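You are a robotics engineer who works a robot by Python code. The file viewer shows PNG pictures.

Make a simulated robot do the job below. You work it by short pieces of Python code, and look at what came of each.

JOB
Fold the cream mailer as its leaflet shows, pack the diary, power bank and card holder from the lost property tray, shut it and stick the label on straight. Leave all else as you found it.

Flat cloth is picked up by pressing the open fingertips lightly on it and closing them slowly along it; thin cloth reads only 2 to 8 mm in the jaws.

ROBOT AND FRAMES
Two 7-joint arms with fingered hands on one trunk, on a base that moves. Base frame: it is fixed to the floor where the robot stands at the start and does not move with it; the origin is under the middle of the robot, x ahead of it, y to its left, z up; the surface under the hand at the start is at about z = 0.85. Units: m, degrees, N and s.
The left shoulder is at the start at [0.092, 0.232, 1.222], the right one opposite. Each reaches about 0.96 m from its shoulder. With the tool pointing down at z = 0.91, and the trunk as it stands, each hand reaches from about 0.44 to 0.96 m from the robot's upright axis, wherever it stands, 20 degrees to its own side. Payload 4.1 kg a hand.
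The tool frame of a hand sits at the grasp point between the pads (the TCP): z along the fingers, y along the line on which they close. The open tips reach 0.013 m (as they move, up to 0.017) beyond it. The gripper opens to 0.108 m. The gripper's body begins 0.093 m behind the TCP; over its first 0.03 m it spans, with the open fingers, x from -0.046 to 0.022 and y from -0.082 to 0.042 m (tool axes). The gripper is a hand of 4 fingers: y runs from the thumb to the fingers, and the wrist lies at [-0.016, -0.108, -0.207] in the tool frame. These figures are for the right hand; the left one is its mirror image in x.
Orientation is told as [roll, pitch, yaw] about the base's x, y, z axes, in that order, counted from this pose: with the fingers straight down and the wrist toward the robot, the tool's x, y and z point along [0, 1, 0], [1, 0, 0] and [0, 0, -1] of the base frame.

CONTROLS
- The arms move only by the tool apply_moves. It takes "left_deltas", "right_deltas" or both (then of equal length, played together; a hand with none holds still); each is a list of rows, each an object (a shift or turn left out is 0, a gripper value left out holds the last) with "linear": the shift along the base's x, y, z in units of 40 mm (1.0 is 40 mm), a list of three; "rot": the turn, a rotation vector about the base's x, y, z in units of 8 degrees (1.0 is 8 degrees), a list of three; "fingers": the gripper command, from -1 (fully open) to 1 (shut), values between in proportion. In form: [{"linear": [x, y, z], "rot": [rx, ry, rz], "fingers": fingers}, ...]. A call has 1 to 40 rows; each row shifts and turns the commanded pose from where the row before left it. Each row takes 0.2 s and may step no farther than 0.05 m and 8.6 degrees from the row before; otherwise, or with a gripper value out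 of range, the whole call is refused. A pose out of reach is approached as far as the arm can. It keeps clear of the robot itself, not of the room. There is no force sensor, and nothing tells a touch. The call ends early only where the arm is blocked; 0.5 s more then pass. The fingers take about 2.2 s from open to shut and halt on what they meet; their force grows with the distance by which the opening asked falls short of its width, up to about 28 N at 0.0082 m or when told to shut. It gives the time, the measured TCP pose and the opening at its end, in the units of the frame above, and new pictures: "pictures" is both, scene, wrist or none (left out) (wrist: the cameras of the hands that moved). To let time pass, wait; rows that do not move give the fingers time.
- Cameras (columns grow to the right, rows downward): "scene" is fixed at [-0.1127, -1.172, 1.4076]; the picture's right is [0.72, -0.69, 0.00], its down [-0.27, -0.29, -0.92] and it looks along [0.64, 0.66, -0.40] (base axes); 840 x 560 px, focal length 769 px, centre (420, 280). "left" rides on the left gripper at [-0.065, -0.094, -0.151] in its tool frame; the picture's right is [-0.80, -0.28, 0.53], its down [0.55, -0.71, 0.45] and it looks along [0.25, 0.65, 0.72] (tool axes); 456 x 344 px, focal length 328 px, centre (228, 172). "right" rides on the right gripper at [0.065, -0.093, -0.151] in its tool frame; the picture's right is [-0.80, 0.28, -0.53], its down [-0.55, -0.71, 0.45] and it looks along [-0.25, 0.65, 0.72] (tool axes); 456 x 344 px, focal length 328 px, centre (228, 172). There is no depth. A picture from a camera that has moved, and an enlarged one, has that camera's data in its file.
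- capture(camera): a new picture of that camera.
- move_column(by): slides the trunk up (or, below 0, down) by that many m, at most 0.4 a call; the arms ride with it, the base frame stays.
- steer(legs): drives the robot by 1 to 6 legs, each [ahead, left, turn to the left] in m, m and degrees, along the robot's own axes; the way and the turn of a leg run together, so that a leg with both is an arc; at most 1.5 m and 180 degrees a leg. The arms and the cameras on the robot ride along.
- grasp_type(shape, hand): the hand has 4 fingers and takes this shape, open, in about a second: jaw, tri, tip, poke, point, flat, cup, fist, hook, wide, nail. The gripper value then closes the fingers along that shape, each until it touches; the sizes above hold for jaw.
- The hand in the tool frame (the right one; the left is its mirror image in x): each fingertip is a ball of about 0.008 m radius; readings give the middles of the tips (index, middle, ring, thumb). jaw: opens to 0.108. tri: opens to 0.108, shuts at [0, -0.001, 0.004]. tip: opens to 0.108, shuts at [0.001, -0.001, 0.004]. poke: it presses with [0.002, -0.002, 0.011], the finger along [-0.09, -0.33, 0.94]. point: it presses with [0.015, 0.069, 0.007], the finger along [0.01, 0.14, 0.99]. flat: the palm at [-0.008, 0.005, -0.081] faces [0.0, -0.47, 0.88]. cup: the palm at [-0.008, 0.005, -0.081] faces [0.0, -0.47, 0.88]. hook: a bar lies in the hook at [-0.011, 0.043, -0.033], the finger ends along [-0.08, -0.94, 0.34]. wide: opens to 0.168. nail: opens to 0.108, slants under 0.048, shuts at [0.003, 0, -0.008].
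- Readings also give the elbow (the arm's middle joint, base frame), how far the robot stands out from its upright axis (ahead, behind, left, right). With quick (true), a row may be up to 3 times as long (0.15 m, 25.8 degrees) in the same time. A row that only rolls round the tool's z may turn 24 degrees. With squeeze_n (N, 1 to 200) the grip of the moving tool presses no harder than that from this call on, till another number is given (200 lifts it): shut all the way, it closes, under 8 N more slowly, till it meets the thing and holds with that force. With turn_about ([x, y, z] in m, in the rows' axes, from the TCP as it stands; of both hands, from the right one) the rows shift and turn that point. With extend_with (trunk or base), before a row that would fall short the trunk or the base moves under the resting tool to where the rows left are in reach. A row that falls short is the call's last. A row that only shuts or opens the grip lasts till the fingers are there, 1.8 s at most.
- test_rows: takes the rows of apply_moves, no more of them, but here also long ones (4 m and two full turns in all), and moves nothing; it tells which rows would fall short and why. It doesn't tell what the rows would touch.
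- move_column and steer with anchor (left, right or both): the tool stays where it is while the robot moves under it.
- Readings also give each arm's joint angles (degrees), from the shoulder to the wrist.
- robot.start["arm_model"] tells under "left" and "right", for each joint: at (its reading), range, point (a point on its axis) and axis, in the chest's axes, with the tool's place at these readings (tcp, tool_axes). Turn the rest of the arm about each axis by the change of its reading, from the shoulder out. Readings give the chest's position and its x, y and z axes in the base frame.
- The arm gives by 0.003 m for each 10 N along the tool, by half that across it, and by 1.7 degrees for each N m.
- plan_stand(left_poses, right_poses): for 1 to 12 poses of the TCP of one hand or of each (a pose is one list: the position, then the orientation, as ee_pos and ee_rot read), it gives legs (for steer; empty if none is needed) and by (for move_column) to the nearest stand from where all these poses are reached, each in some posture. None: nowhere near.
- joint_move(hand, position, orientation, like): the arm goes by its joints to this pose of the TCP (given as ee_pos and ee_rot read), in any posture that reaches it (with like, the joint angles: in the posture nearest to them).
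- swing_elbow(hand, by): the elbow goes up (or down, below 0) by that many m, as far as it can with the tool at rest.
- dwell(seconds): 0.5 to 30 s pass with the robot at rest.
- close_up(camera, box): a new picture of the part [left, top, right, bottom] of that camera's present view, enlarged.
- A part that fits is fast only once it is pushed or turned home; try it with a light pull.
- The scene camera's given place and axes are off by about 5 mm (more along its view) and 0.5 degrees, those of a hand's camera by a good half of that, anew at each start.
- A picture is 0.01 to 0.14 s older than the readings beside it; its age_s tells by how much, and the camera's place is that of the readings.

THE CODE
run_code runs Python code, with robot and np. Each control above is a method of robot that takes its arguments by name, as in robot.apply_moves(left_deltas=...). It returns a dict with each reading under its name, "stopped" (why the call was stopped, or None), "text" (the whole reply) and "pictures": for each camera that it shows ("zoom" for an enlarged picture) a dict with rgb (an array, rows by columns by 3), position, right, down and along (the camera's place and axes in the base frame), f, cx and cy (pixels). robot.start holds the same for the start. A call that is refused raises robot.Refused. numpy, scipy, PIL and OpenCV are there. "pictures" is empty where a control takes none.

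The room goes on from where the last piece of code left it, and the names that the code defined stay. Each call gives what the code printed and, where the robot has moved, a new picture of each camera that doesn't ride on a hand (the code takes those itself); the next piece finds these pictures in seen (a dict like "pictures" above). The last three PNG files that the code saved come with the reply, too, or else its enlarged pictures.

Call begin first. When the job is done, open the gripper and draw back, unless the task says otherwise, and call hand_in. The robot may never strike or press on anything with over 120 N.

Request:
begin()

```text
The code runs in /workdir/runs/start0.
time_s: 0.0
left_ee_pos: [0.6679, -0.0597, 0.9964]
left_ee_rot: [0.2, 0.1, 0.0]
left_width: 0.1075
left_shape: jaw
left_fingertips: [[-0.0086, 0.0616, 0.0044], [0.0097, 0.0619, 0.0041], [0.0274, 0.062, -0.0001], [0.0076, -0.0612, 0.0017]]
left_joint angles: [94.0, 29.8, -79.9, 82.8, -118.1, 74.7, -102.3]
left_elbow: [0.471, 0.2744, 1.27]
right_ee_pos: [0.4683, -0.4713, 1.0789]
right_ee_rot: [0.1, 0.0, 0.0]
right_width: 0.1077
right_shape: jaw
right_fingertips: [[0.0087, 0.0617, 0.0036], [-0.0107, 0.0614, 0.0036], [-0.0281, 0.0618, 0.0006], [-0.0068, -0.0612, 0.0018]]
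right_joint angles: [2.2, 144.4, -37.7, 133.5, 40.2, -2.7, 90.4]
right_elbow: [0.0862, -0.4765, 1.5005]
trunk travel left (down, up): [-0.707, 0.233]
robot x, y, heading: [-0.0004, 0.003, 0.2]
stands out: [0.751, 0.289, 0.341, 0.565]
chest position: [0.0033, -0.0021, 1.1992]
chest axes: [[1.0, 0.0, -0.0036], [0.0, 1.0, 0.0017], [0.0036, -0.0017, 1.0]]
at 0 s; pictures: scene
```

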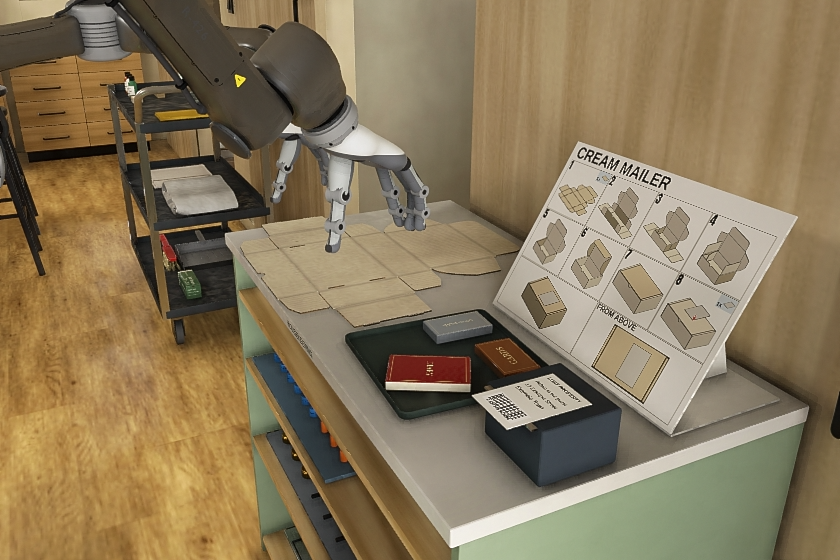

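```python
from PIL import Image
import json
print(robot.start.keys())
def save(p,name):
    Image.fromarray(np.asarray(p['rgb']).astype(np.uint8)).save(name)
r=robot.close_up(camera='scene',box=[490,130,810,440])
print(r['text'])
save(r['pictures']['zoom'],'z1.png')
r=robot.capture(camera='left'); save(r['pictures']['left'],'l.png')
r=robot.capture(camera='right'); save(r['pictures']['right'],'r.png')
print(robot.start['arm_model'])
```

```text
dict_keys(['stopped', 'text', 'time_s', 'left_ee_pos', 'left_ee_rot', 'left_width', 'left_shape', 'left_fingertips', 'left_joint angles', 'left_elbow', 'right_ee_pos', 'right_ee_rot', 'right_width', 'right_shape', 'right_fingertips', 'right_joint angles', 'right_elbow', 'trunk travel left (down, up)', 'robot x, y, heading', 'stands out', 'chest position', 'chest axes', 'pictures', 'arm_model'])
1.81 times; it has an f, cx and cy of its own
{'left': {'at': [94.02, 29.81, -79.88, 82.78, -118.12, 74.72, -102.32], 'range': [[-66.0, 170.0], [-23.0, 147.0], [-147.0, 147.0], [2.0, 144.0], [-164.0, 164.0], [-115.0, 115.0], [-172.0, 172.0]], 'point': [[0.0657, 0.1677, 0.0003], [0.0873, 0.2345, 0.0225], [0.199, 0.2562, 0.0377], [0.4662, 0.276, 0.0703], [0.53, 0.1862, 0.0661], [0.552, -0.0394, 0.0091], [0.5854, -0.0395, -0.0346]], 'axis': [[0.0011, -0.9558, -0.2939], [-0.0735, -0.2932, 0.9532], [-0.9729, -0.1888, -0.1331], [0.1108, 0.124, -0.9861], [-0.3234, 0.9427, 0.0822], [0.7766, 0.2148, 0.5923], [-0.6068, 0.002, 0.7949]], 'slides': [False, False, False, False, False, False, False], 'tcp': [0.6615, -0.0561, -0.1972], 'tool_axes': [[0.0001, 1.0, -0.0024], [1.0, 0.0, 0.0062], [0.0062, -0.0024, -1.0]]}, 'right': {'at': [2.17, 144.39, -37.71, 133.46, 40.2, -2.66, 90.37], 'range': [[-66.0, 170.0], [-23.0, 147.0], [-147.0, 147.0], [2.0, 144.0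], [-164.0, 164.0], [-115.0, 115.0], [-172.0, 172.0]], 'point': [[0.0657, -0.1636, 0.0008], [0.0665, -0.2372, 0.001], [0.0635, -0.3039, 0.0944], [0.0822, -0.475, 0.3022], [0.1632, -0.4942, 0.2299], [0.351, -0.4837, 0.0911], [0.3843, -0.4838, 0.0474]], 'axis': [[-0.0011, -0.9548, 0.2972], [-0.9991, -0.0112, -0.0397], [-0.0258, -0.581, 0.8135], [0.5857, 0.6507, 0.4833], [0.6058, 0.0447, -0.7944], [0.795, 0.0077, 0.6066], [0.6067, -0.0017, -0.795]], 'slides': [False, False, False, False, False, False, False], 'tcp': [0.4604, -0.4679, -0.1152], 'tool_axes': [[0.0, 1.0, -0.0022], [1.0, 0.0, 0.0061], [0.0061, -0.0022, -1.0]]}}
at 0 s; pictures: z1.png, l.png, r.png
```

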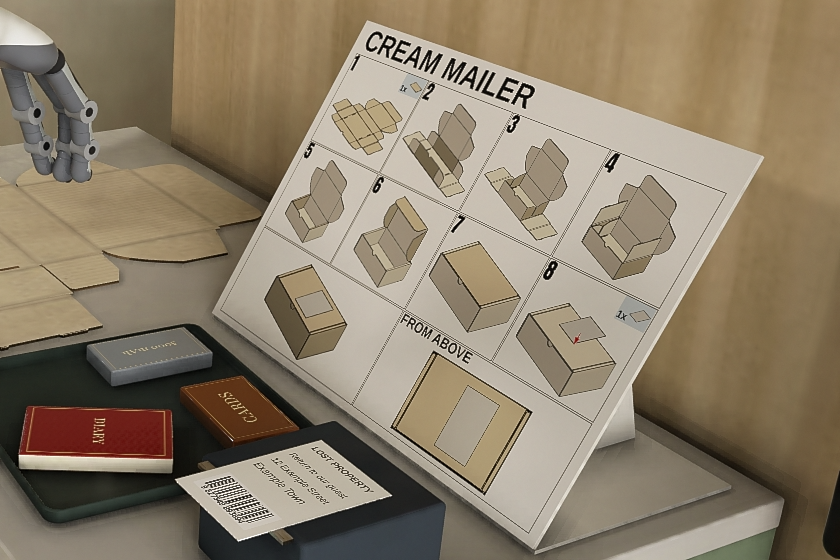

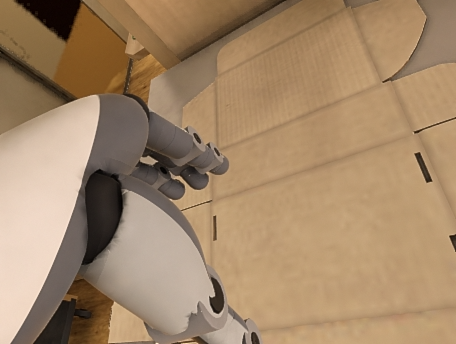

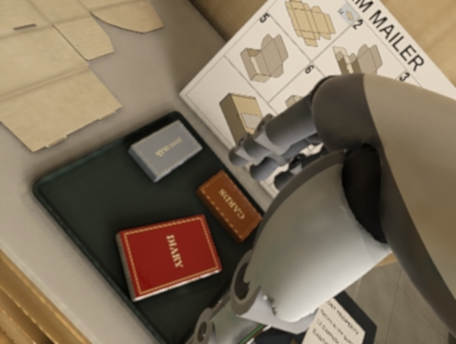

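```python
for i,b in enumerate([[545,160,665,250],[625,185,765,295],[515,215,675,325]]):
    r=robot.close_up(camera='scene',box=b)
    save(r['pictures']['zoom'],f'z{i}.png')
```

```text
at 0 s; pictures: z0.png, z1.png, z2.png
```

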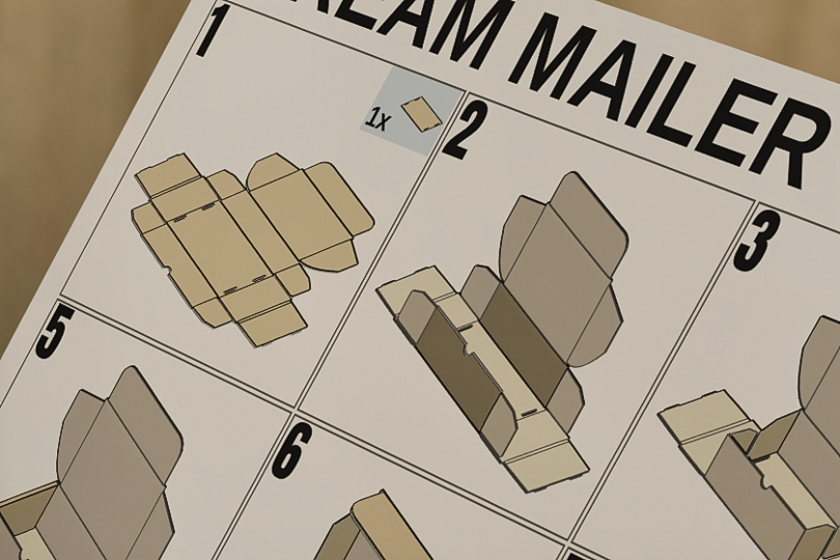

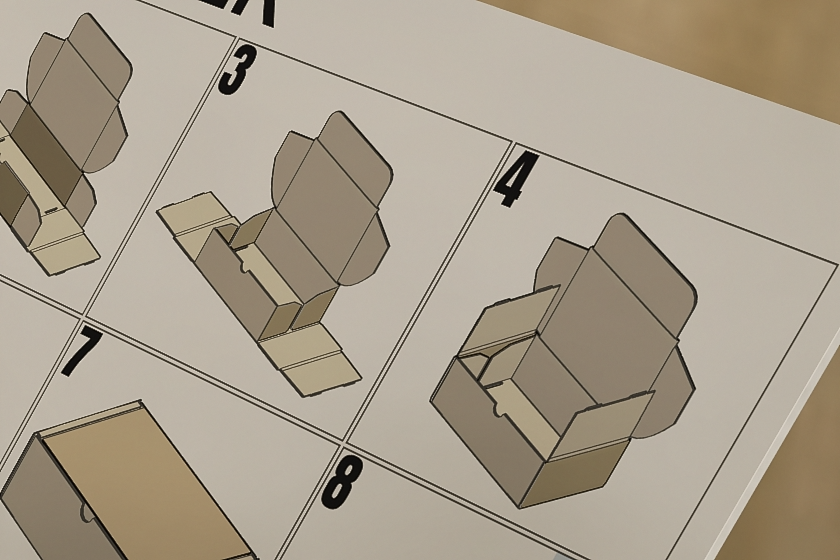

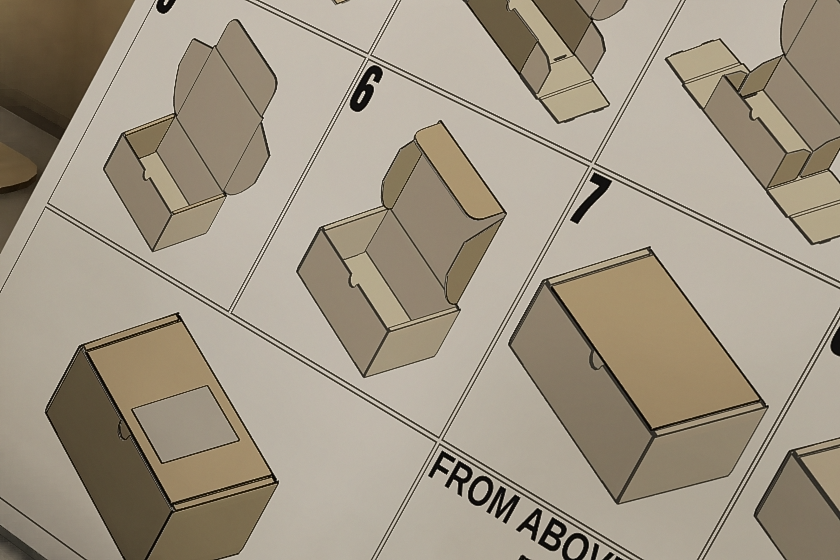

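```python
for i,b in enumerate([[580,270,760,410],[230,190,530,340],[460,350,640,490]]):
    r=robot.close_up(camera='scene',box=b)
    save(r['pictures']['zoom'],f'z{i}.png')
```

```text
at 0 s; pictures: z0.png, z1.png, z2.png
```

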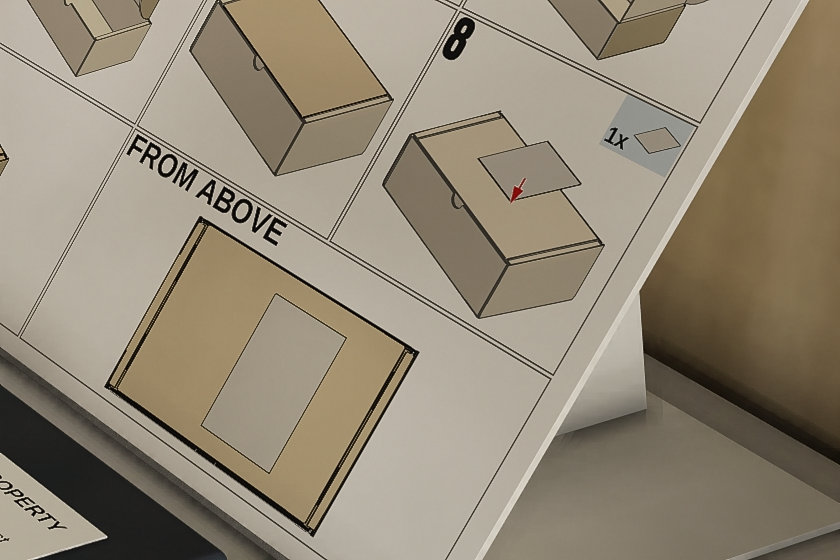

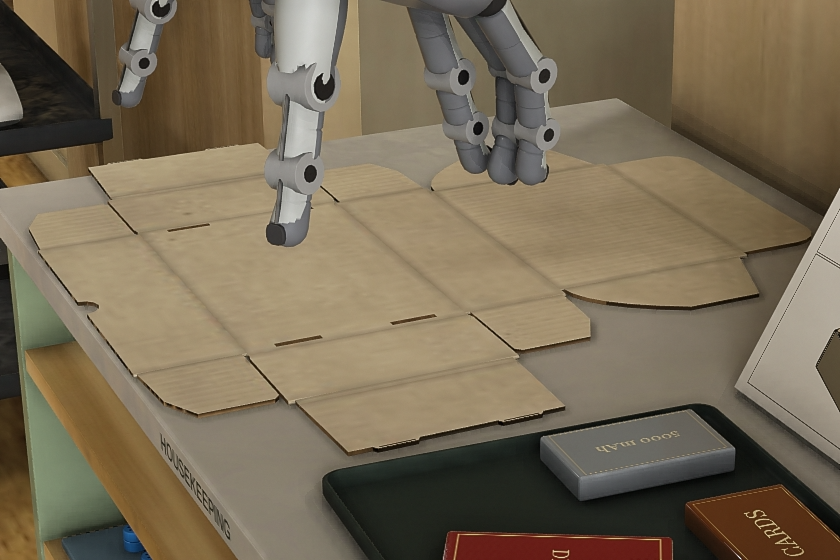

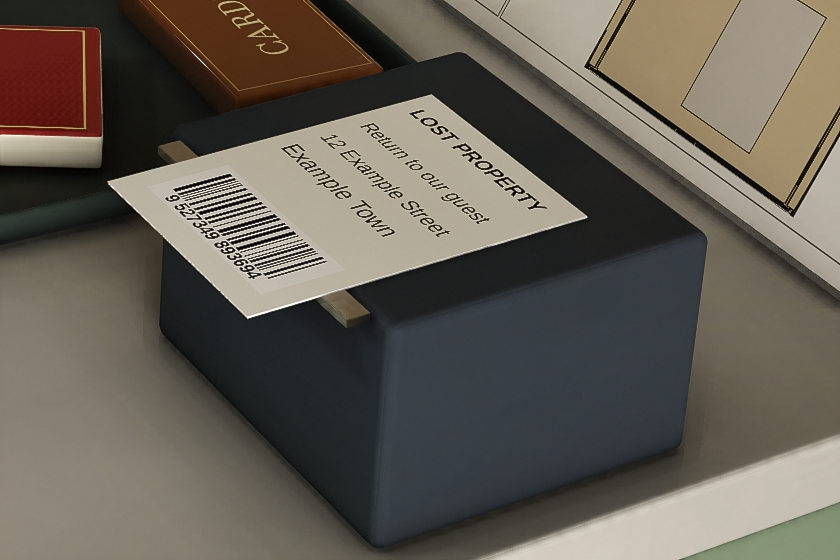

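```python
import cv2, pickle, time
from scipy.spatial.transform import Rotation as Rot
np.set_printoptions(precision=4,suppress=True,linewidth=150)
R0=np.array([[0,1,0],[1,0,0],[0,0,-1.]]).T
def rpy2R(rpy): return Rot.from_euler('xyz',rpy,degrees=True).as_matrix()@R0
def R2rpy(R): return Rot.from_matrix(R@R0.T).as_euler('xyz',degrees=True)
def ray(p,u,v):
    d=np.array(p['along'])+np.array(p['right'])*(u-p['cx'])/p['f']+np.array(p['down'])*(v-p['cy'])/p['f']
    return np.array(p['position']),d/np.linalg.norm(d)
def onz(p,u,v,z=0.85):
    o,d=ray(p,u,v); return o+d*(z-o[2])/d[2]
def proj(p,X):
    X=np.asarray(X,float)-np.array(p['position'])
    w=X@np.array(p['along'])
    return np.stack([p['cx']+p['f']*(X@np.array(p['right']))/w,p['cy']+p['f']*(X@np.array(p['down']))/w],-1)
def tri(obs):
    A=np.zeros((3,3));b=np.zeros(3)
    for p,u,v in obs:
        o,d=ray(p,u,v);M=np.eye(3)-np.outer(d,d);A+=M;b+=M@o
    X=np.linalg.solve(A,b)
    return X,[float(np.linalg.norm(proj(p,X)-[u,v])) for p,u,v in obs]
def ortho(p,x0,x1,y0,y1,z,res=0.001,grid=0.05):
    # picture up = +x, right = -y
    xs=np.arange(x1,x0,-res);ys=np.arange(y1,y0,-res)
    X,Y=np.meshgrid(xs,ys,indexing='ij')
    uv=proj(p,np.stack([X,Y,np.full_like(X,z)],-1)).astype(np.float32)
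    im=cv2.remap(np.asarray(p['rgb']).astype(np.uint8),uv[...,0]-0.5,uv[...,1]-0.5,cv2.INTER_CUBIC)
    im=np.ascontiguousarray(im)
    if grid:
        for x in np.arange(np.ceil(x0/grid)*grid,x1,grid):
            r_=int(round((x1-x)/res)); cv2.line(im,(0,r_),(12,r_),(255,0,0),1); cv2.putText(im,f'{x:.2f}',(14,r_+4),0,0.4,(255,0,0),1)
            for y in np.arange(np.ceil(y0/grid)*grid,y1,grid):
                c=int(round((y1-y)/res)); cv2.drawMarker(im,(c,r_),(0,0,255),cv2.MARKER_CROSS,5,1)
        for y in np.arange(np.ceil(y0/grid)*grid,y1,grid):
            c=int(round((y1-y)/res)); cv2.line(im,(c,0),(c,12),(255,0,0),1); cv2.putText(im,f'{y:.2f}',(c-16,24),0,0.4,(255,0,0),1)
    return im
def sv(im,name): Image.fromarray(im).save(name)
S0=robot.capture(camera='scene')['pictures']['scene']
print({k:v for k,v in S0.items() if k!='rgb'})
Z=robot.close_up(camera='scene',box=[220,180,550,400])['pictures']['zoom']
sv(ortho(Z,0.4,1.0,-0.45,0.25,0.852,res=0.0007),'o.png')
sv(ortho(S0,0.3,1.1,-0.95,0.3,0.85,res=0.0012),'o2.png')
```

```text
{'position': array([-0.1127, -1.172 ,  1.4076]), 'right': array([ 0.721 , -0.6929,  0.    ]), 'down': array([-0.274 , -0.2851, -0.9185]), 'along': array([ 0.6364,  0.6622, -0.3954]), 'f': 769.3, 'cx': 420.0, 'cy': 280.0, 'age_s': 0.032}
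at 0 s; pictures: o.png, o2.png
```

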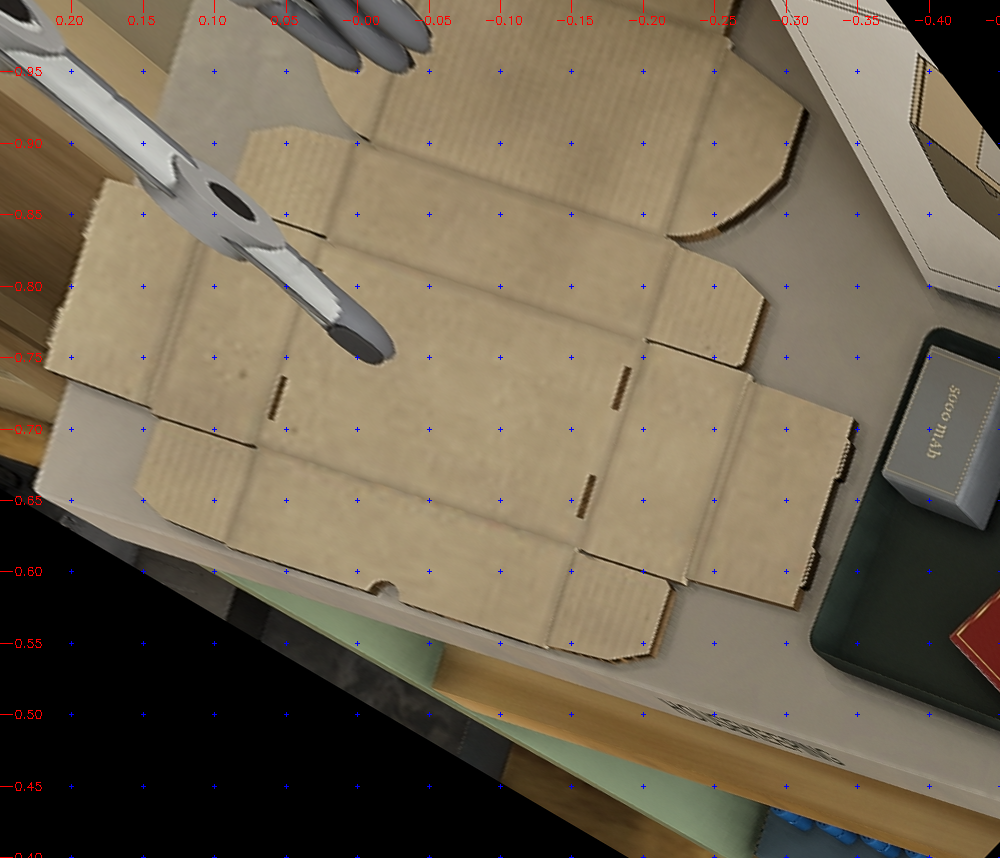

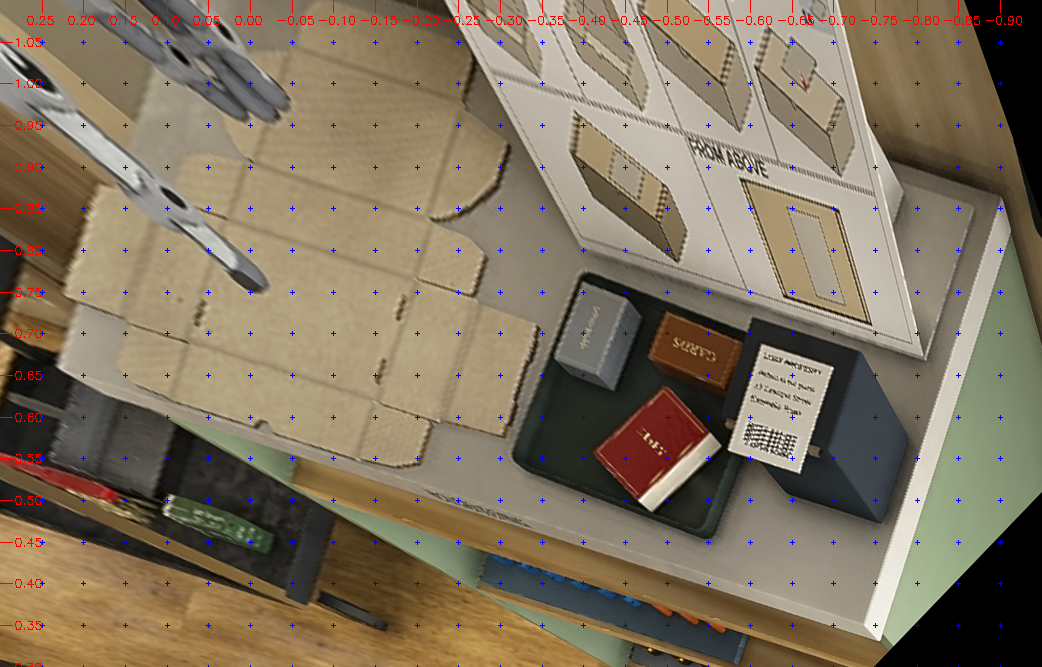

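```python
ST={'last':robot.start}
CMD={}
def upd(r):
    if 'left_ee_pos' in r: ST['last']=r
    return r
def pose(h):
    r=ST['last']; return np.array(r[h+'_ee_pos']),rpy2R(r[h+'_ee_rot'])
def sync(h=None):
    for k in ([h] if h else ['left','right']): CMD[k]=pose(k)
sync()
def interp(a,b,n):
    pa,Ra=a;pb,Rb=b
    rv=Rot.from_matrix(Rb@Ra.T).as_rotvec()
    return [(pa+(pb-pa)*i/n,Rot.from_rotvec(rv*i/n).as_matrix()@Ra) for i in range(1,n+1)]
def nsteps(a,b,step,rstep):
    return max(1,int(np.ceil(np.linalg.norm(b[0]-a[0])/step-1e-6)),int(np.ceil(np.degrees(Rot.from_matrix(b[1]@a[1].T).magnitude())/rstep-1e-6)))
def mkrows(start,poses,grips=None):
    rows=[];p,R=start
    for i,(q,Q) in enumerate(poses):
        row={'linear':[float(x) for x in (q-p)/0.04],'rot':[float(x) for x in np.degrees(Rot.from_matrix(Q@R.T).as_rotvec())/8]}
        if grips is not None and grips[i] is not None: row['fingers']=float(grips[i])
        rows.append(row);p,R=q,Q
    return rows
def report(hs=('left','right')):
    r=ST['last']
    for h in hs:
        p,R=pose(h)
        e=p-CMD[h][0]; er=np.degrees(Rot.from_matrix(R@CMD[h][1].T).as_rotvec())
        print(h,'pos',p,'rpy',r[h+'_ee_rot'],'w',r[h+'_width'],'err mm',np.round(e*1000,1),'deg',np.round(er,1),'J',r[h+'_joint angles'])
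def play(L=None,Rr=None,gl=None,gr=None,quiet=False,**kw):
    n=len(L) if L is not None else len(Rr)
    hs=[h for h,x in (('left',L),('right',Rr)) if x is not None]
    for i in range(0,n,40):
        a={}
        if L is not None: a['left_deltas']=mkrows(CMD['left'],L[i:i+40],None if gl is None else gl[i:i+40])
        if Rr is not None: a['right_deltas']=mkrows(CMD['right'],Rr[i:i+40],None if gr is None else gr[i:i+40])
        r=upd(robot.apply_moves(**a,**kw))
        if L is not None: CMD['left']=L[i:i+40][-1]
        if Rr is not None: CMD['right']=Rr[i:i+40][-1]
        if r['stopped']:
            print('STOPPED',r['stopped']); report(hs)
            for h in hs: sync(h)
            raise RuntimeError('stopped')
    if not quiet: report(hs)
    return r
def go(h,p=None,R=None,g=None,step=0.03,rstep=6,**kw):
    tgt=(CMD[h][0] if p is None else np.array(p,float),CMD[h][1] if R is None else R)
    n=nsteps(CMD[h],tgt,step,rstep); P=interp(CMD[h],tgt,n); G=None if g is None else [g]*n
    return play(L=P,gl=G,**kw) if h=='left' else play(Rr=P,gr=G,**kw)
def cap(c,name=None):
    p=robot.capture(camera=c)['pictures'][c]
    if name: save(p,name)
    return p
def zoom(c,box,name=None):
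    p=robot.close_up(camera=c,box=[int(b) for b in box])['pictures']['zoom']
    if name: save(p,name)
    return p
L0=cap('left');Rr0=cap('right')
go('left',[0.60,0.0,1.20])
L1=cap('left','l.png')
go('right',[0.50,-0.30,1.25])
R1=cap('right','r.png')
print(ST['last']['text'])
```

```text
left pos [0.5994 0.0006 1.2022] rpy [0.2, 0.1, 0.0] w 0.1075 err mm [-0.6  0.6  2.2] deg [0. 0. 0.] J [107.6, 45.3, -70.7, 94.2, -101.3, 88.0, -107.6]
right pos [ 0.498  -0.3009  1.2514] rpy [-0.1, -0.2, 0.0] w 0.1077 err mm [-2.  -0.9  1.4] deg [-0.2 -0.2 -0. ] J [0.4, 134.5, 25.4, 131.5, 105.8, -53.7, 60.3]
time_s: 5.8
left_ee_pos: [0.5997, 0.0005, 1.202]
left_ee_rot: [0.2, 0.1, 0.0]
left_width: 0.1075
left_shape: jaw
left_fingertips: [[-0.0086, 0.0616, 0.0044], [0.0097, 0.0619, 0.0041], [0.0274, 0.062, -0.0001], [0.0076, -0.0612, 0.0017]]
left_joint angles: [107.6, 45.3, -70.7, 94.2, -101.3, 88.0, -107.6]
left_elbow: [0.4213, 0.3446, 1.3847]
right_ee_pos: [0.498, -0.3009, 1.2514]
right_ee_rot: [-0.1, -0.2, 0.0]
right_width: 0.1077
right_shape: jaw
right_fingertips: [[0.0087, 0.0617, 0.0036], [-0.0107, 0.0614, 0.0036], [-0.0281, 0.0618, 0.0006], [-0.0068, -0.0612, 0.0018]]
right_joint angles: [0.4, 134.5, 25.4, 131.5, 105.8, -53.7, 60.3]
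right_elbow: [0.0963, -0.5039, 1.4769]
right joints allow a turn about the tool's z of: [90.0, -150.0]
trunk travel left (down, up): [-0.707, 0.233]
robot x, y, heading: [-0.0004, 0.003, 0.2]
stands out: [0.681, 0.289, 0.407, 0.586]
chest position: [0.0041, -0.0007, 1.1997]
chest axes: [[1.0, 0.0, -0.0034], [0.0, 1.0, 0.0011], [0.0034, -0.0011, 1.0]]
at 6 s; pictures: scene, l.png, r.png
```

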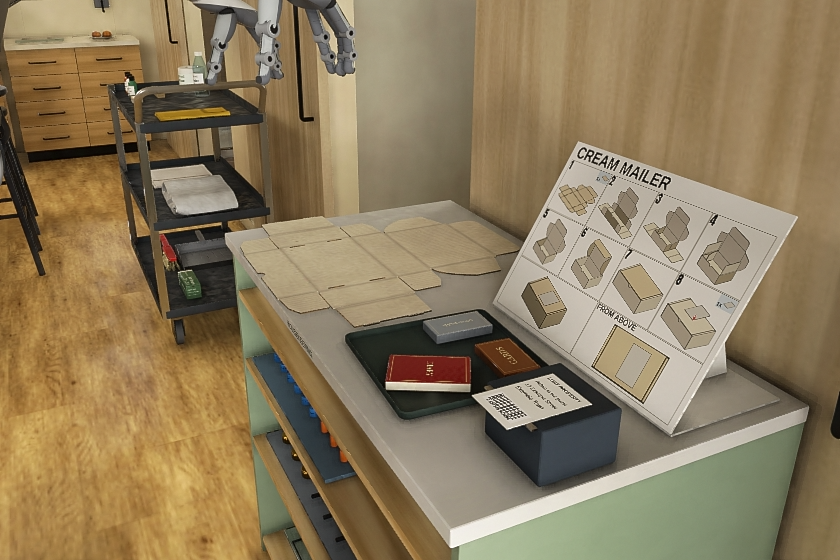

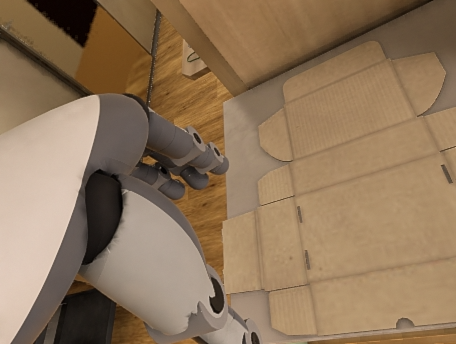

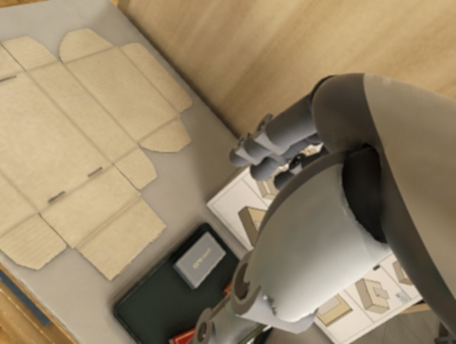

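```python
ZL=zoom('left',[200,30,456,344],'zl.png'); print(ZL['rgb'].shape, {k:v for k,v in ZL.items() if k!='rgb'})
ZR=zoom('right',[0,10,260,300],'zr.png'); print(ZR['rgb'].shape)
ZS=zoom('scene',[225,180,540,340],'zs.png'); print(ZS['rgb'].shape)
```

```text
(344, 456, 3) {'position': array([ 0.5051, -0.0622,  1.3515]), 'right': array([-0.2845, -0.7962, -0.5339]), 'down': array([-0.7068,  0.5505, -0.4443]), 'along': array([ 0.6477,  0.251 , -0.7194]), 'f': 359.7, 'cx': 206.2, 'cy': 155.6, 'age_s': 0.027}
(344, 456, 3)
(560, 840, 3)
at 6 s; pictures: zl.png, zr.png, zs.png
```

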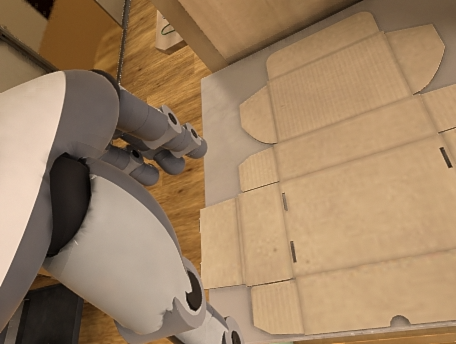

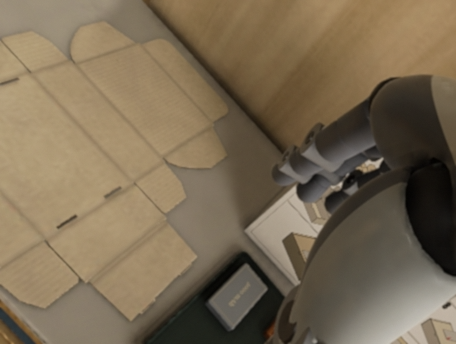

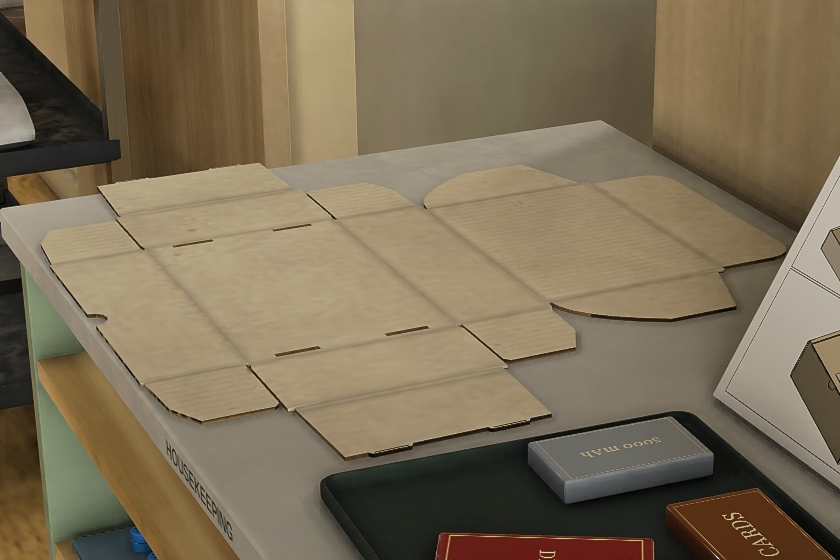

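```python
SZ={'scene':(840,560),'left':(456,344),'right':(456,344)}
def hires(c,box=None,k=2):
    W,H=SZ[c]
    if box is None: box=[0,0,W,H]
    base=cap(c)
    l,t,r_,b=box
    tw,th=W/k,H/k
    out=np.zeros((int((b-t)*k),int((r_-l)*k),3),np.uint8)
    vp=dict(base); vp['f']=base['f']*k; vp['cx']=(base['cx']-l)*k; vp['cy']=(base['cy']-t)*k
    nx=int(np.ceil((r_-l)/(tw-2)-0.03));ny=int(np.ceil((b-t)/(th-2)-0.03))
    U,V=np.meshgrid(np.arange(out.shape[1])+0.5,np.arange(out.shape[0])+0.5)
    for i in range(nx):
        for j in range(ny):
            x0=min(l+i*(tw-2),W-tw);y0=min(t+j*(th-2),H-th)
            z=zoom(c,[x0,y0,x0+tw,y0+th])
            s=z['f']/vp['f']
            mu=((U-vp['cx'])*s+z['cx']-0.5).astype(np.float32);mv=((V-vp['cy'])*s+z['cy']-0.5).astype(np.float32)
            m=(mu>-1.5)&(mu<W+0.5)&(mv>-1.5)&(mv<H+0.5)
            im=cv2.remap(np.asarray(z['rgb']).astype(np.uint8),mu,mv,cv2.INTER_LINEAR,borderMode=cv2.BORDER_REPLICATE)
            out[m]=im[m]
    vp['rgb']=out
    return vp
t=time.time()
HL=hires('left',[200,20,456,344],3); save(HL,'hl.png')
HR=hires('right',[0,10,260,320],3); save(HR,'hr.png')
HS=hires('scene',[215,185,545,340],4); save(HS,'hs.png')
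print(time.time()-t)
```

```text
17.77246856689453
at 6 s; pictures: hl.png, hr.png, hs.png
```

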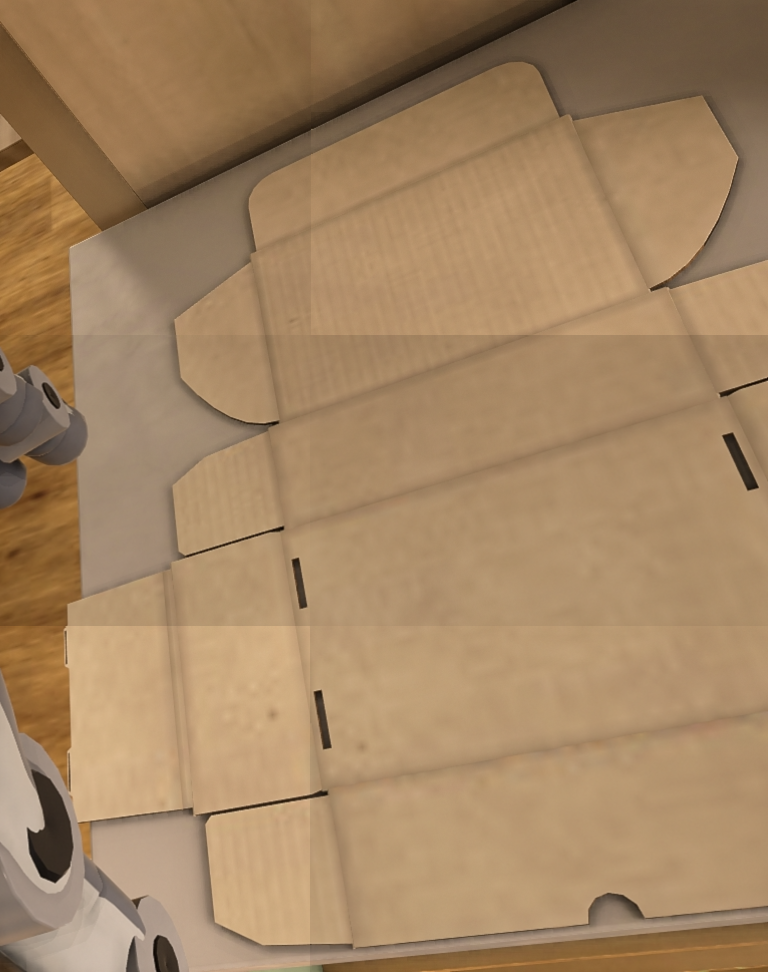

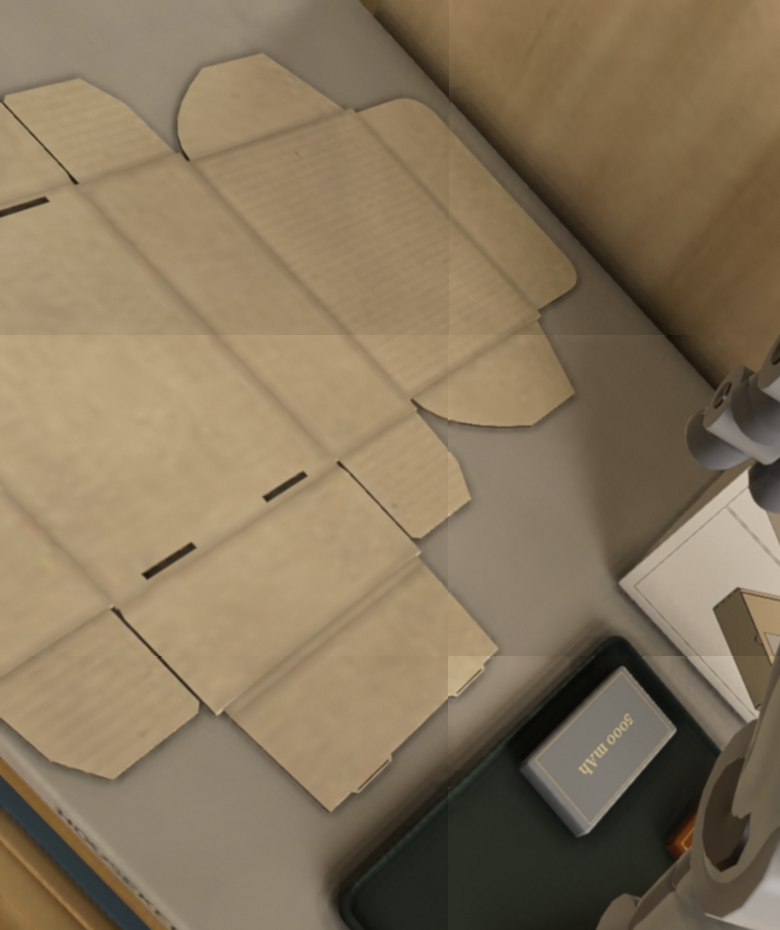

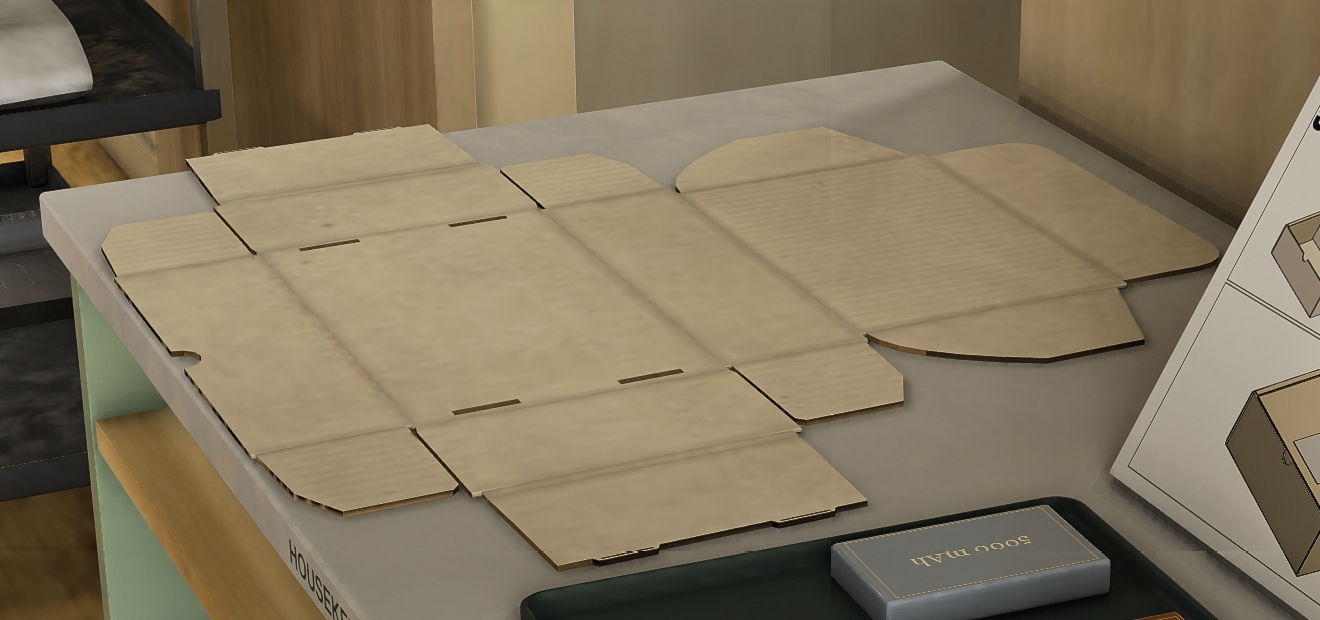

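```python
pts={
'base_bl':[(HL,283,529),(HR,76,182),(HS,542,208)],
'base_br':[(HL,721,395),(HR,339,462),(HS,731,368)],
'base_fl':[(HL,327,793),(HS,256,254)],
'base_fr':[(HR,114,608),(HS,413,429)],
'hinge_l':[(HL,278,423),(HR,187,159),(HS,680,192)],
'hinge_r':[(HL,651,289),(HR,413,401),(HS,866,335)],
'lid_fl':[(HL,251,254),(HR,355,109),(HS,922,154)],
'lid_fr':[(HL,570,115),(HR,541,316),(HS,1127,285)],
'table_bl':[(HL,71,247),(HS,942,61)],
'dust_r1':[(HL,705,96),(HR,575,395),(HS,1144,340)],
'dust_r2':[(HL,738,157),(HR,531,426),(HS,1048,358)],
'dust_l1':[(HL,175,320),(HR,262,53),(HS,826,127)],
'in_r_b':[(HR,497,650),(HS,867,502)],
'in_r_f':[(HR,331,811),(HS,559,567)],
'in_l_b':[(HL,68,604),(HS,429,124)],
'in_l_f':[(HL,77,822),(HS,187,159)],
'out_l_f':[(HL,194,814),(HS,215,208)],
'out_l_b':[(HL,172,563),(HS,499,167)],
'out_r_f':[(HR,218,714),(HS,472,495)],
'out_r_b':[(HR,420,553),(HS,801,429)],
'fw_l':[(HL,354,947),(HS,115,277)],
'ear_fr1':[(HR,114,779),(HS,343,511)],
'ear_br1':[(HR,470,497),(HS,903,401)],
'ear_fl1':[(HL,215,921),(HS,116,226)],
'slot_lf':[(HL,322,719),(HS,329,245)],
'slot_lb':[(HL,299,583),(HS,478,221)],
'slot_rb':[(HL,740,461),(HR,285,486),(HS,651,376)],
'slot_rf':[(HR,169,561),(HS,486,407)],
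}
P3={}
for k,o in pts.items():
    X,e=tri(o);P3[k]=X;print(k,X,np.round(e,1))
```

```text
base_bl [0.8207 0.012  0.8573] [9.9 4.3 6.9]
base_br [ 0.7537 -0.2081  0.854 ] [10.6  3.8  6.6]
base_fl [0.6731 0.0554 0.8594] [7.6 7.4]
base_fr [ 0.6089 -0.1629  0.8554] [2.1 2.3]
hinge_l [ 0.8898 -0.0169  0.8554] [10.   3.4  8.5]
hinge_r [ 0.8264 -0.2229  0.8536] [9.7 3.6 6.3]
lid_fl [ 1.0285 -0.0623  0.8548] [9.5 5.3 4.9]
lid_fr [ 0.9644 -0.2652  0.8532] [9.3 3.7 5.7]
table_bl [1.1626 0.0544 0.8505] [6.2 8.4]
dust_r1 [ 0.916  -0.3178  0.8537] [9.2 3.3 5.8]
dust_r2 [ 0.8671 -0.3011  0.8536] [8.4 2.1 6.7]
dust_l1 [1.0209 0.0086 0.8537] [9.8 3.4 9.1]
in_r_b [ 0.7007 -0.353   0.8551] [1.  1.6]
in_r_f [ 0.5698 -0.3114  0.8557] [1.1 1.5]
in_l_b [0.8558 0.1559 0.8594] [7.3 8.4]
in_l_f [0.7228 0.1921 0.8632] [6.3 6.4]
out_l_f [0.696  0.1258 0.8595] [6.8 6.7]
out_l_b [0.8444 0.0818 0.8546] [10.4 12. ]
out_r_f [ 0.5858 -0.2355  0.8562] [0.5 0.6]
out_r_b [ 0.7307 -0.2814  0.8557] [1.3 1.9]
fw_l [0.6056 0.0752 0.8604] [6.5 5.7]
ear_fr1 [ 0.5361 -0.213   0.8575] [1.2 1.4]
ear_br1 [ 0.7863 -0.29    0.8554] [0.1 0.1]
ear_fl1 [0.6432 0.1349 0.8612] [6.7 6.2]
slot_lf [0.7072 0.0411 0.8589] [7.  7.1]
slot_lb [0.7828 0.0181 0.8576] [7.6 8.4]
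slot_rb [ 0.719  -0.192   0.8555] [10.   2.8  6.9]
slot_rf [ 0.6446 -0.1692  0.857 ] [1.7 2. ]
at 6 s; pictures: none, as the robot has not moved
```

```python
r=upd(robot.steer(legs=[[0.06,0.12,0],[0,0,-17.2]])); print(r['text']); sync()
```

```text
time_s: 8.5
left_ee_pos: [0.6321, -0.0551, 1.2022]
left_ee_rot: [0.2, 0.1, -17.2]
left_width: 0.1075
left_shape: jaw
left_fingertips: [[-0.0086, 0.0616, 0.0044], [0.0097, 0.0619, 0.0041], [0.0274, 0.062, -0.0001], [0.0076, -0.0612, 0.0017]]
left_joint angles: [107.7, 45.2, -70.7, 94.2, -101.3, 88.1, -107.6]
left_elbow: [0.5637, 0.3259, 1.3849]
right_ee_pos: [0.4472, -0.3141, 1.251]
right_ee_rot: [0.1, 0.1, -17.1]
right_width: 0.1077
right_shape: jaw
right_fingertips: [[0.0087, 0.0617, 0.0036], [-0.0107, 0.0614, 0.0036], [-0.0281, 0.0618, 0.0006], [-0.0068, -0.0612, 0.0018]]
right_joint angles: [0.2, 134.6, 25.6, 131.2, 106.3, -53.7, 60.0]
right_elbow: [0.0043, -0.3869, 1.4802]
trunk travel left (down, up): [-0.707, 0.233]
robot x, y, heading: [0.0571, 0.1231, -17.0]
stands out: [0.681, 0.289, 0.405, 0.587]
chest position: [0.062, 0.1172, 1.2004]
chest axes: [[0.9554, -0.2954, -0.0032], [0.2954, 0.9554, 0.0017], [0.0025, -0.0026, 1.0]]
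at 9 s; pictures: scene
```

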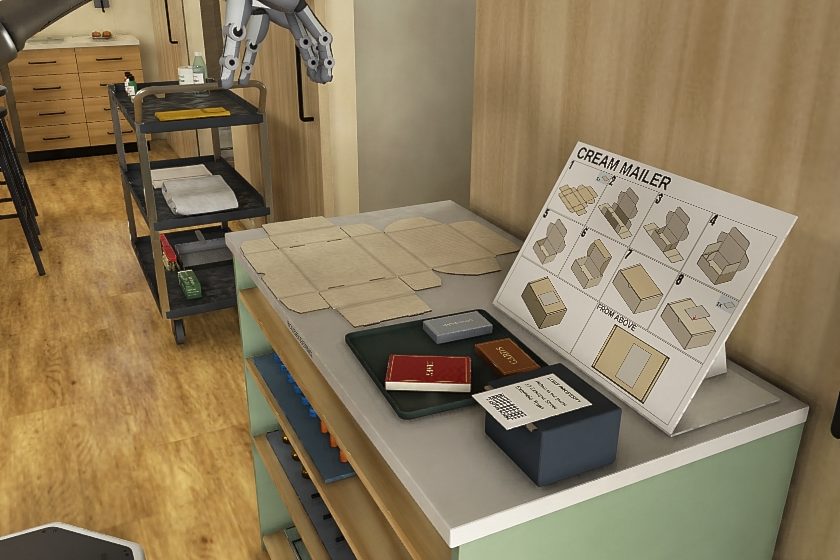

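```python
YAW=-17.0
RT=Rot.from_euler('z',YAW,degrees=True).as_matrix(); OT=np.array([0.714,-0.076,0.85])
def W(p): return OT+np.asarray(p,float)@RT.T
def T(p): return (np.asarray(p,float)-OT)@RT
def RW(roll=0,pitch=0,yaw=0): return RT@rpy2R([roll,pitch,yaw])
def goT(h,p=None,rpy=None,**kw): return go(h,None if p is None else W(p),None if rpy is None else RW(*rpy),**kw)
def testT(h,p,R):
    rows=mkrows(CMD[h],[(W(p),R)])
    r=robot.test_rows(**{h+'_deltas':rows}); return r['text']
print(T(CMD['left'][0]),T(CMD['right'][0]))
CAL={'left':[],'right':[]}
for p,rpy in [([-0.10,0.12,0.25],[0,0,0]),([-0.02,0.15,0.17],[0,15,-30]),([0.0,0.10,0.25],[0,30,-55]),([-0.10,-0.02,0.16],[0,10,25]),([0.05,0.10,0.2],[0,30,0])]:
    goT('left',p,rpy,step=0.04,rstep=8)
    robot.dwell(seconds=0.5)
    v=hires('left',[170,0,456,344],2); CAL['left'].append(v)
sv(np.hstack([cv2.resize(v['rgb'],None,fx=0.5,fy=0.5) for v in CAL['left']]),'c.png')
```

```text
[-0.0844 -0.004   0.3522] [-0.1855 -0.3057  0.401 ]
left pos [0.6546 0.0688 1.1008] rpy [0.1, 0.1, -17.2] w 0.1075 err mm [1.1 0.8 0.8] deg [ 0.1  0.1 -0.2] J [94.9, 62.3, -72.9, 112.0, -107.9, 79.4, -107.0]
left pos [0.7399 0.0747 1.0202] rpy [-0.3, 14.9, -47.0] w 0.1075 err mm [1.2 1.4 0.2] deg [-0.3  0.1  0.1] J [83.4, 56.1, -73.7, 82.8, -89.6, 67.9, -164.9]
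left pos [0.7414 0.0628 1.0377] rpy [0.6, 18.1, -51.9] w 0.1075 err mm [ -1.8  43.2 -62.3] deg [-10.3  -6.1  19.8] J [85.7, 52.9, -73.7, 78.0, -86.9, 72.5, -171.9]
left pos [ 0.6095 -0.0237  0.9453] rpy [-6.5, -0.6, 27.1] w 0.1075 err mm [ -3.   42.2 -64.7] deg [ -3.  -12.1  19.6] J [90.7, 31.8, -84.2, 102.6, -119.1, 100.5, -45.1]
left pos [0.7873 0.0482 0.9853] rpy [0.3, 18.0, 2.8] w 0.1078 err mm [ -3.8  43.2 -64.7] deg [ -1.2 -12.   19.6] J [86.7, 45.6, -78.7, 69.4, -100.2, 77.9, -117.1]
at 20 s; pictures: scene, c.png
```

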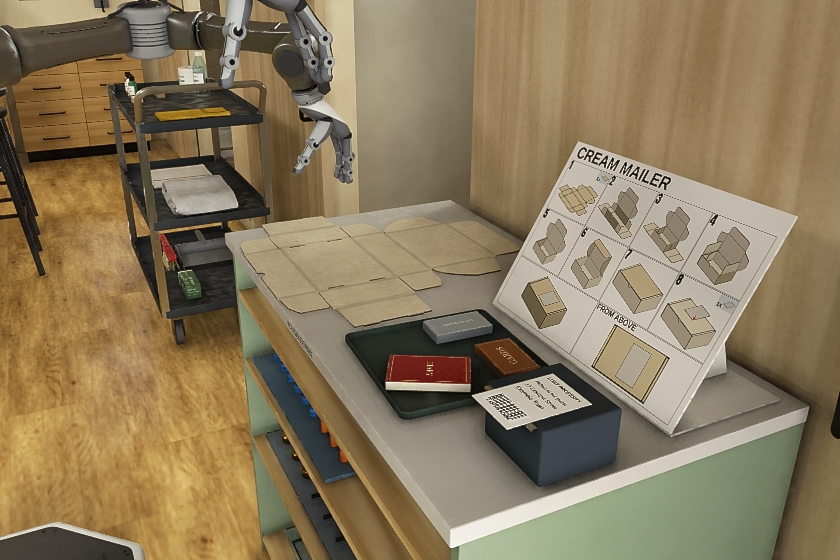

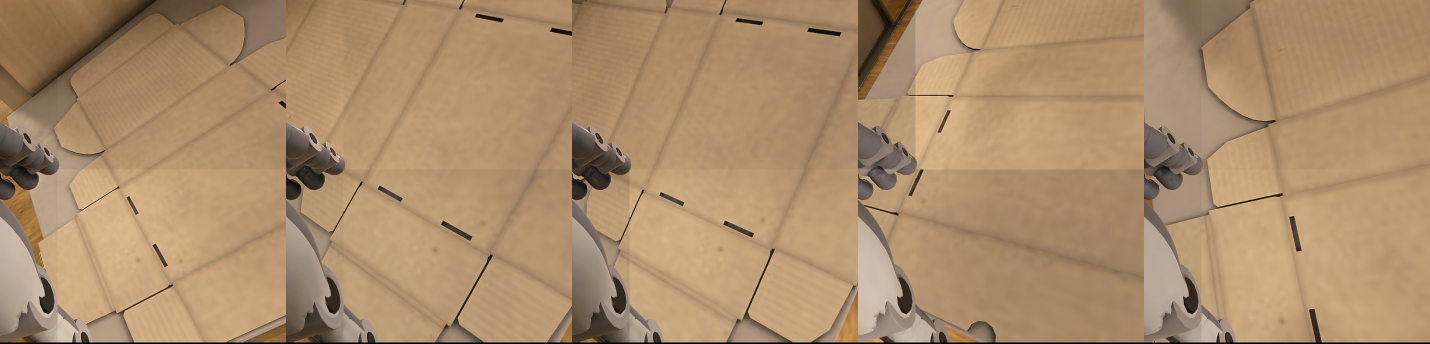

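```python
sync()
STD=('time_s','left_ee','right_ee','left_width','right_width','left_shape','right_shape','left_fingertips','right_fingertips','left_joint','right_joint','left_elbow','right_elbow','trunk travel','robot x','stands out','chest ','left joints allow','right joints allow')
def extra(r): return [l for l in r['text'].split('\n') if not l.startswith(STD)]
def play(L=None,Rr=None,gl=None,gr=None,quiet=False,tol=0.012,check=True,**kw):
    n=len(L) if L is not None else len(Rr)
    hs=[h for h,x in (('left',L),('right',Rr)) if x is not None]
    for i in range(0,n,40):
        a={}
        if L is not None: a['left_deltas']=mkrows(CMD['left'],L[i:i+40],None if gl is None else gl[i:i+40])
        if Rr is not None: a['right_deltas']=mkrows(CMD['right'],Rr[i:i+40],None if gr is None else gr[i:i+40])
        if check:
            t=robot.test_rows(**a); ST['test']=t
            if not testok(t): print('TEST:',t['text']); raise RuntimeError('would fall short')
        r=upd(robot.apply_moves(**a,**kw))
        if L is not None: CMD['left']=L[i:i+40][-1]
        if Rr is not None: CMD['right']=Rr[i:i+40][-1]
        ex=extra(r)
        if ex: print(ex)
        bad=any(np.linalg.norm(pose(h)[0]-CMD[h][0])>tol or np.degrees(Rot.from_matrix(pose(h)[1]@CMD[h][1].T).magnitude())>5 for h in hs)
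        if r['stopped'] or bad:
            print('STOPPED',r['stopped']); report(hs)
            for h in hs: sync(h)
            raise RuntimeError('stopped')
    if not quiet: report(hs)
    return r
def report(hs=('left','right')):
    r=ST['last']
    for h in hs:
        p,R=pose(h)
        e=(p-CMD[h][0])@RT; er=np.degrees(Rot.from_matrix(R@CMD[h][1].T).as_rotvec())@RT
        print(h,'T',T(p),'rpyT',np.round(R2rpy(RT.T@R),1),'w',r[h+'_width'],'err mm',np.round(e*1000,1),'deg',np.round(er,1),'J',r[h+'_joint angles'])
t=robot.test_rows(left_deltas=mkrows(CMD['left'],[(W([0,0.1,0.25]),RW(0,0,0))])); print(t)
t=robot.test_rows(left_deltas=mkrows(CMD['left'],[(W([0,0.1,0.25]),RW(0,0,0)),(W([0,0.1,0.25]),RW(0,30,-70))])); print(t)
AM=robot.start['arm_model']
def chest():
    r=ST['last']; return np.array(r['chest position']),np.array(r['chest axes']).T
def fk(h,q,ch=None,full=False):
    m=AM[h]; R=np.eye(3);t=np.zeros(3); pts=[];axs=[]
    for i in range(7):
        a=np.array(m['axis'][i]);p=np.array(m['point'][i])
        pts.append(R@p+t);axs.append(R@a)
        Ri=Rot.from_rotvec(a/np.linalg.norm(a)*np.radians(q[i]-m['at'][i])).as_matrix()
        t=t+R@(p-Ri@p);R=R@Ri
    cp,cR=chest() if ch is None else ch
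    P=cp+cR@(R@np.array(m['tcp'])+t); Q=cR@R@np.array(m['tool_axes']).T
    if full: return P,Q,np.array(pts)@cR.T+cp,np.array(axs)@cR.T
    return P,Q
for h in ['left','right']:
    P,Q=fk(h,ST['last'][h+'_joint angles']); p,R=pose(h); print(P-p,np.degrees(Rot.from_matrix(Q@R.T).as_rotvec()))
```

```text
{'stopped': None, 'text': 'every row is in reach\nleft fingertips at the last pose, as now bent (base frame): [[0.8, -0.007, 1.097], [0.806, 0.011, 1.097], [0.811, 0.028, 1.101], [0.687, 0.043, 1.099]]', 'every row is in reach': '', 'left fingertips at the last pose, as now bent (base frame)': [[0.8, -0.007, 1.097], [0.806, 0.011, 1.097], [0.811, 0.028, 1.101], [0.687, 0.043, 1.099]], 'pictures': {}}
{'stopped': None, 'text': 'left hand would fall short: row 2 (row 2: joint 7 at its end (1 is at the shoulder); short by 0.0 m and 35.0 degrees; another posture of the arm reaches the last pose; with extend_with the robot looks for a place from which the rows are in reach)\nleft fingertips at the last pose, as now bent (base frame): [[0.738, -0.032, 1.067], [0.757, -0.032, 1.066], [0.775, -0.033, 1.07], [0.748, 0.073, 1.129]]', 'left hand would fall short': 'row 2 (row 2: joint 7 at its end (1 is at the shoulder); short by 0.0 m and 35.0 degrees; another posture of the arm reaches the last pose; with extend_with the robot looks for a place from which the rows are in reach)', 'left fingertips at the last pose, as now bent (base frame)': [[0.738, -0.032, 1.067], [0.757, -0.032, 1.066], [0.775, -0.033, 1.07], [0.748, 0.073, 1.129]], 'pictures': {}}
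[-0.0019  0.0026  0.0031] [-0.125  -0.0862 -0.0367]
[-0.0039  0.0035  0.0032] [-0.3105 -0.2389 -0.0515]
at 20 s; pictures: scene
```

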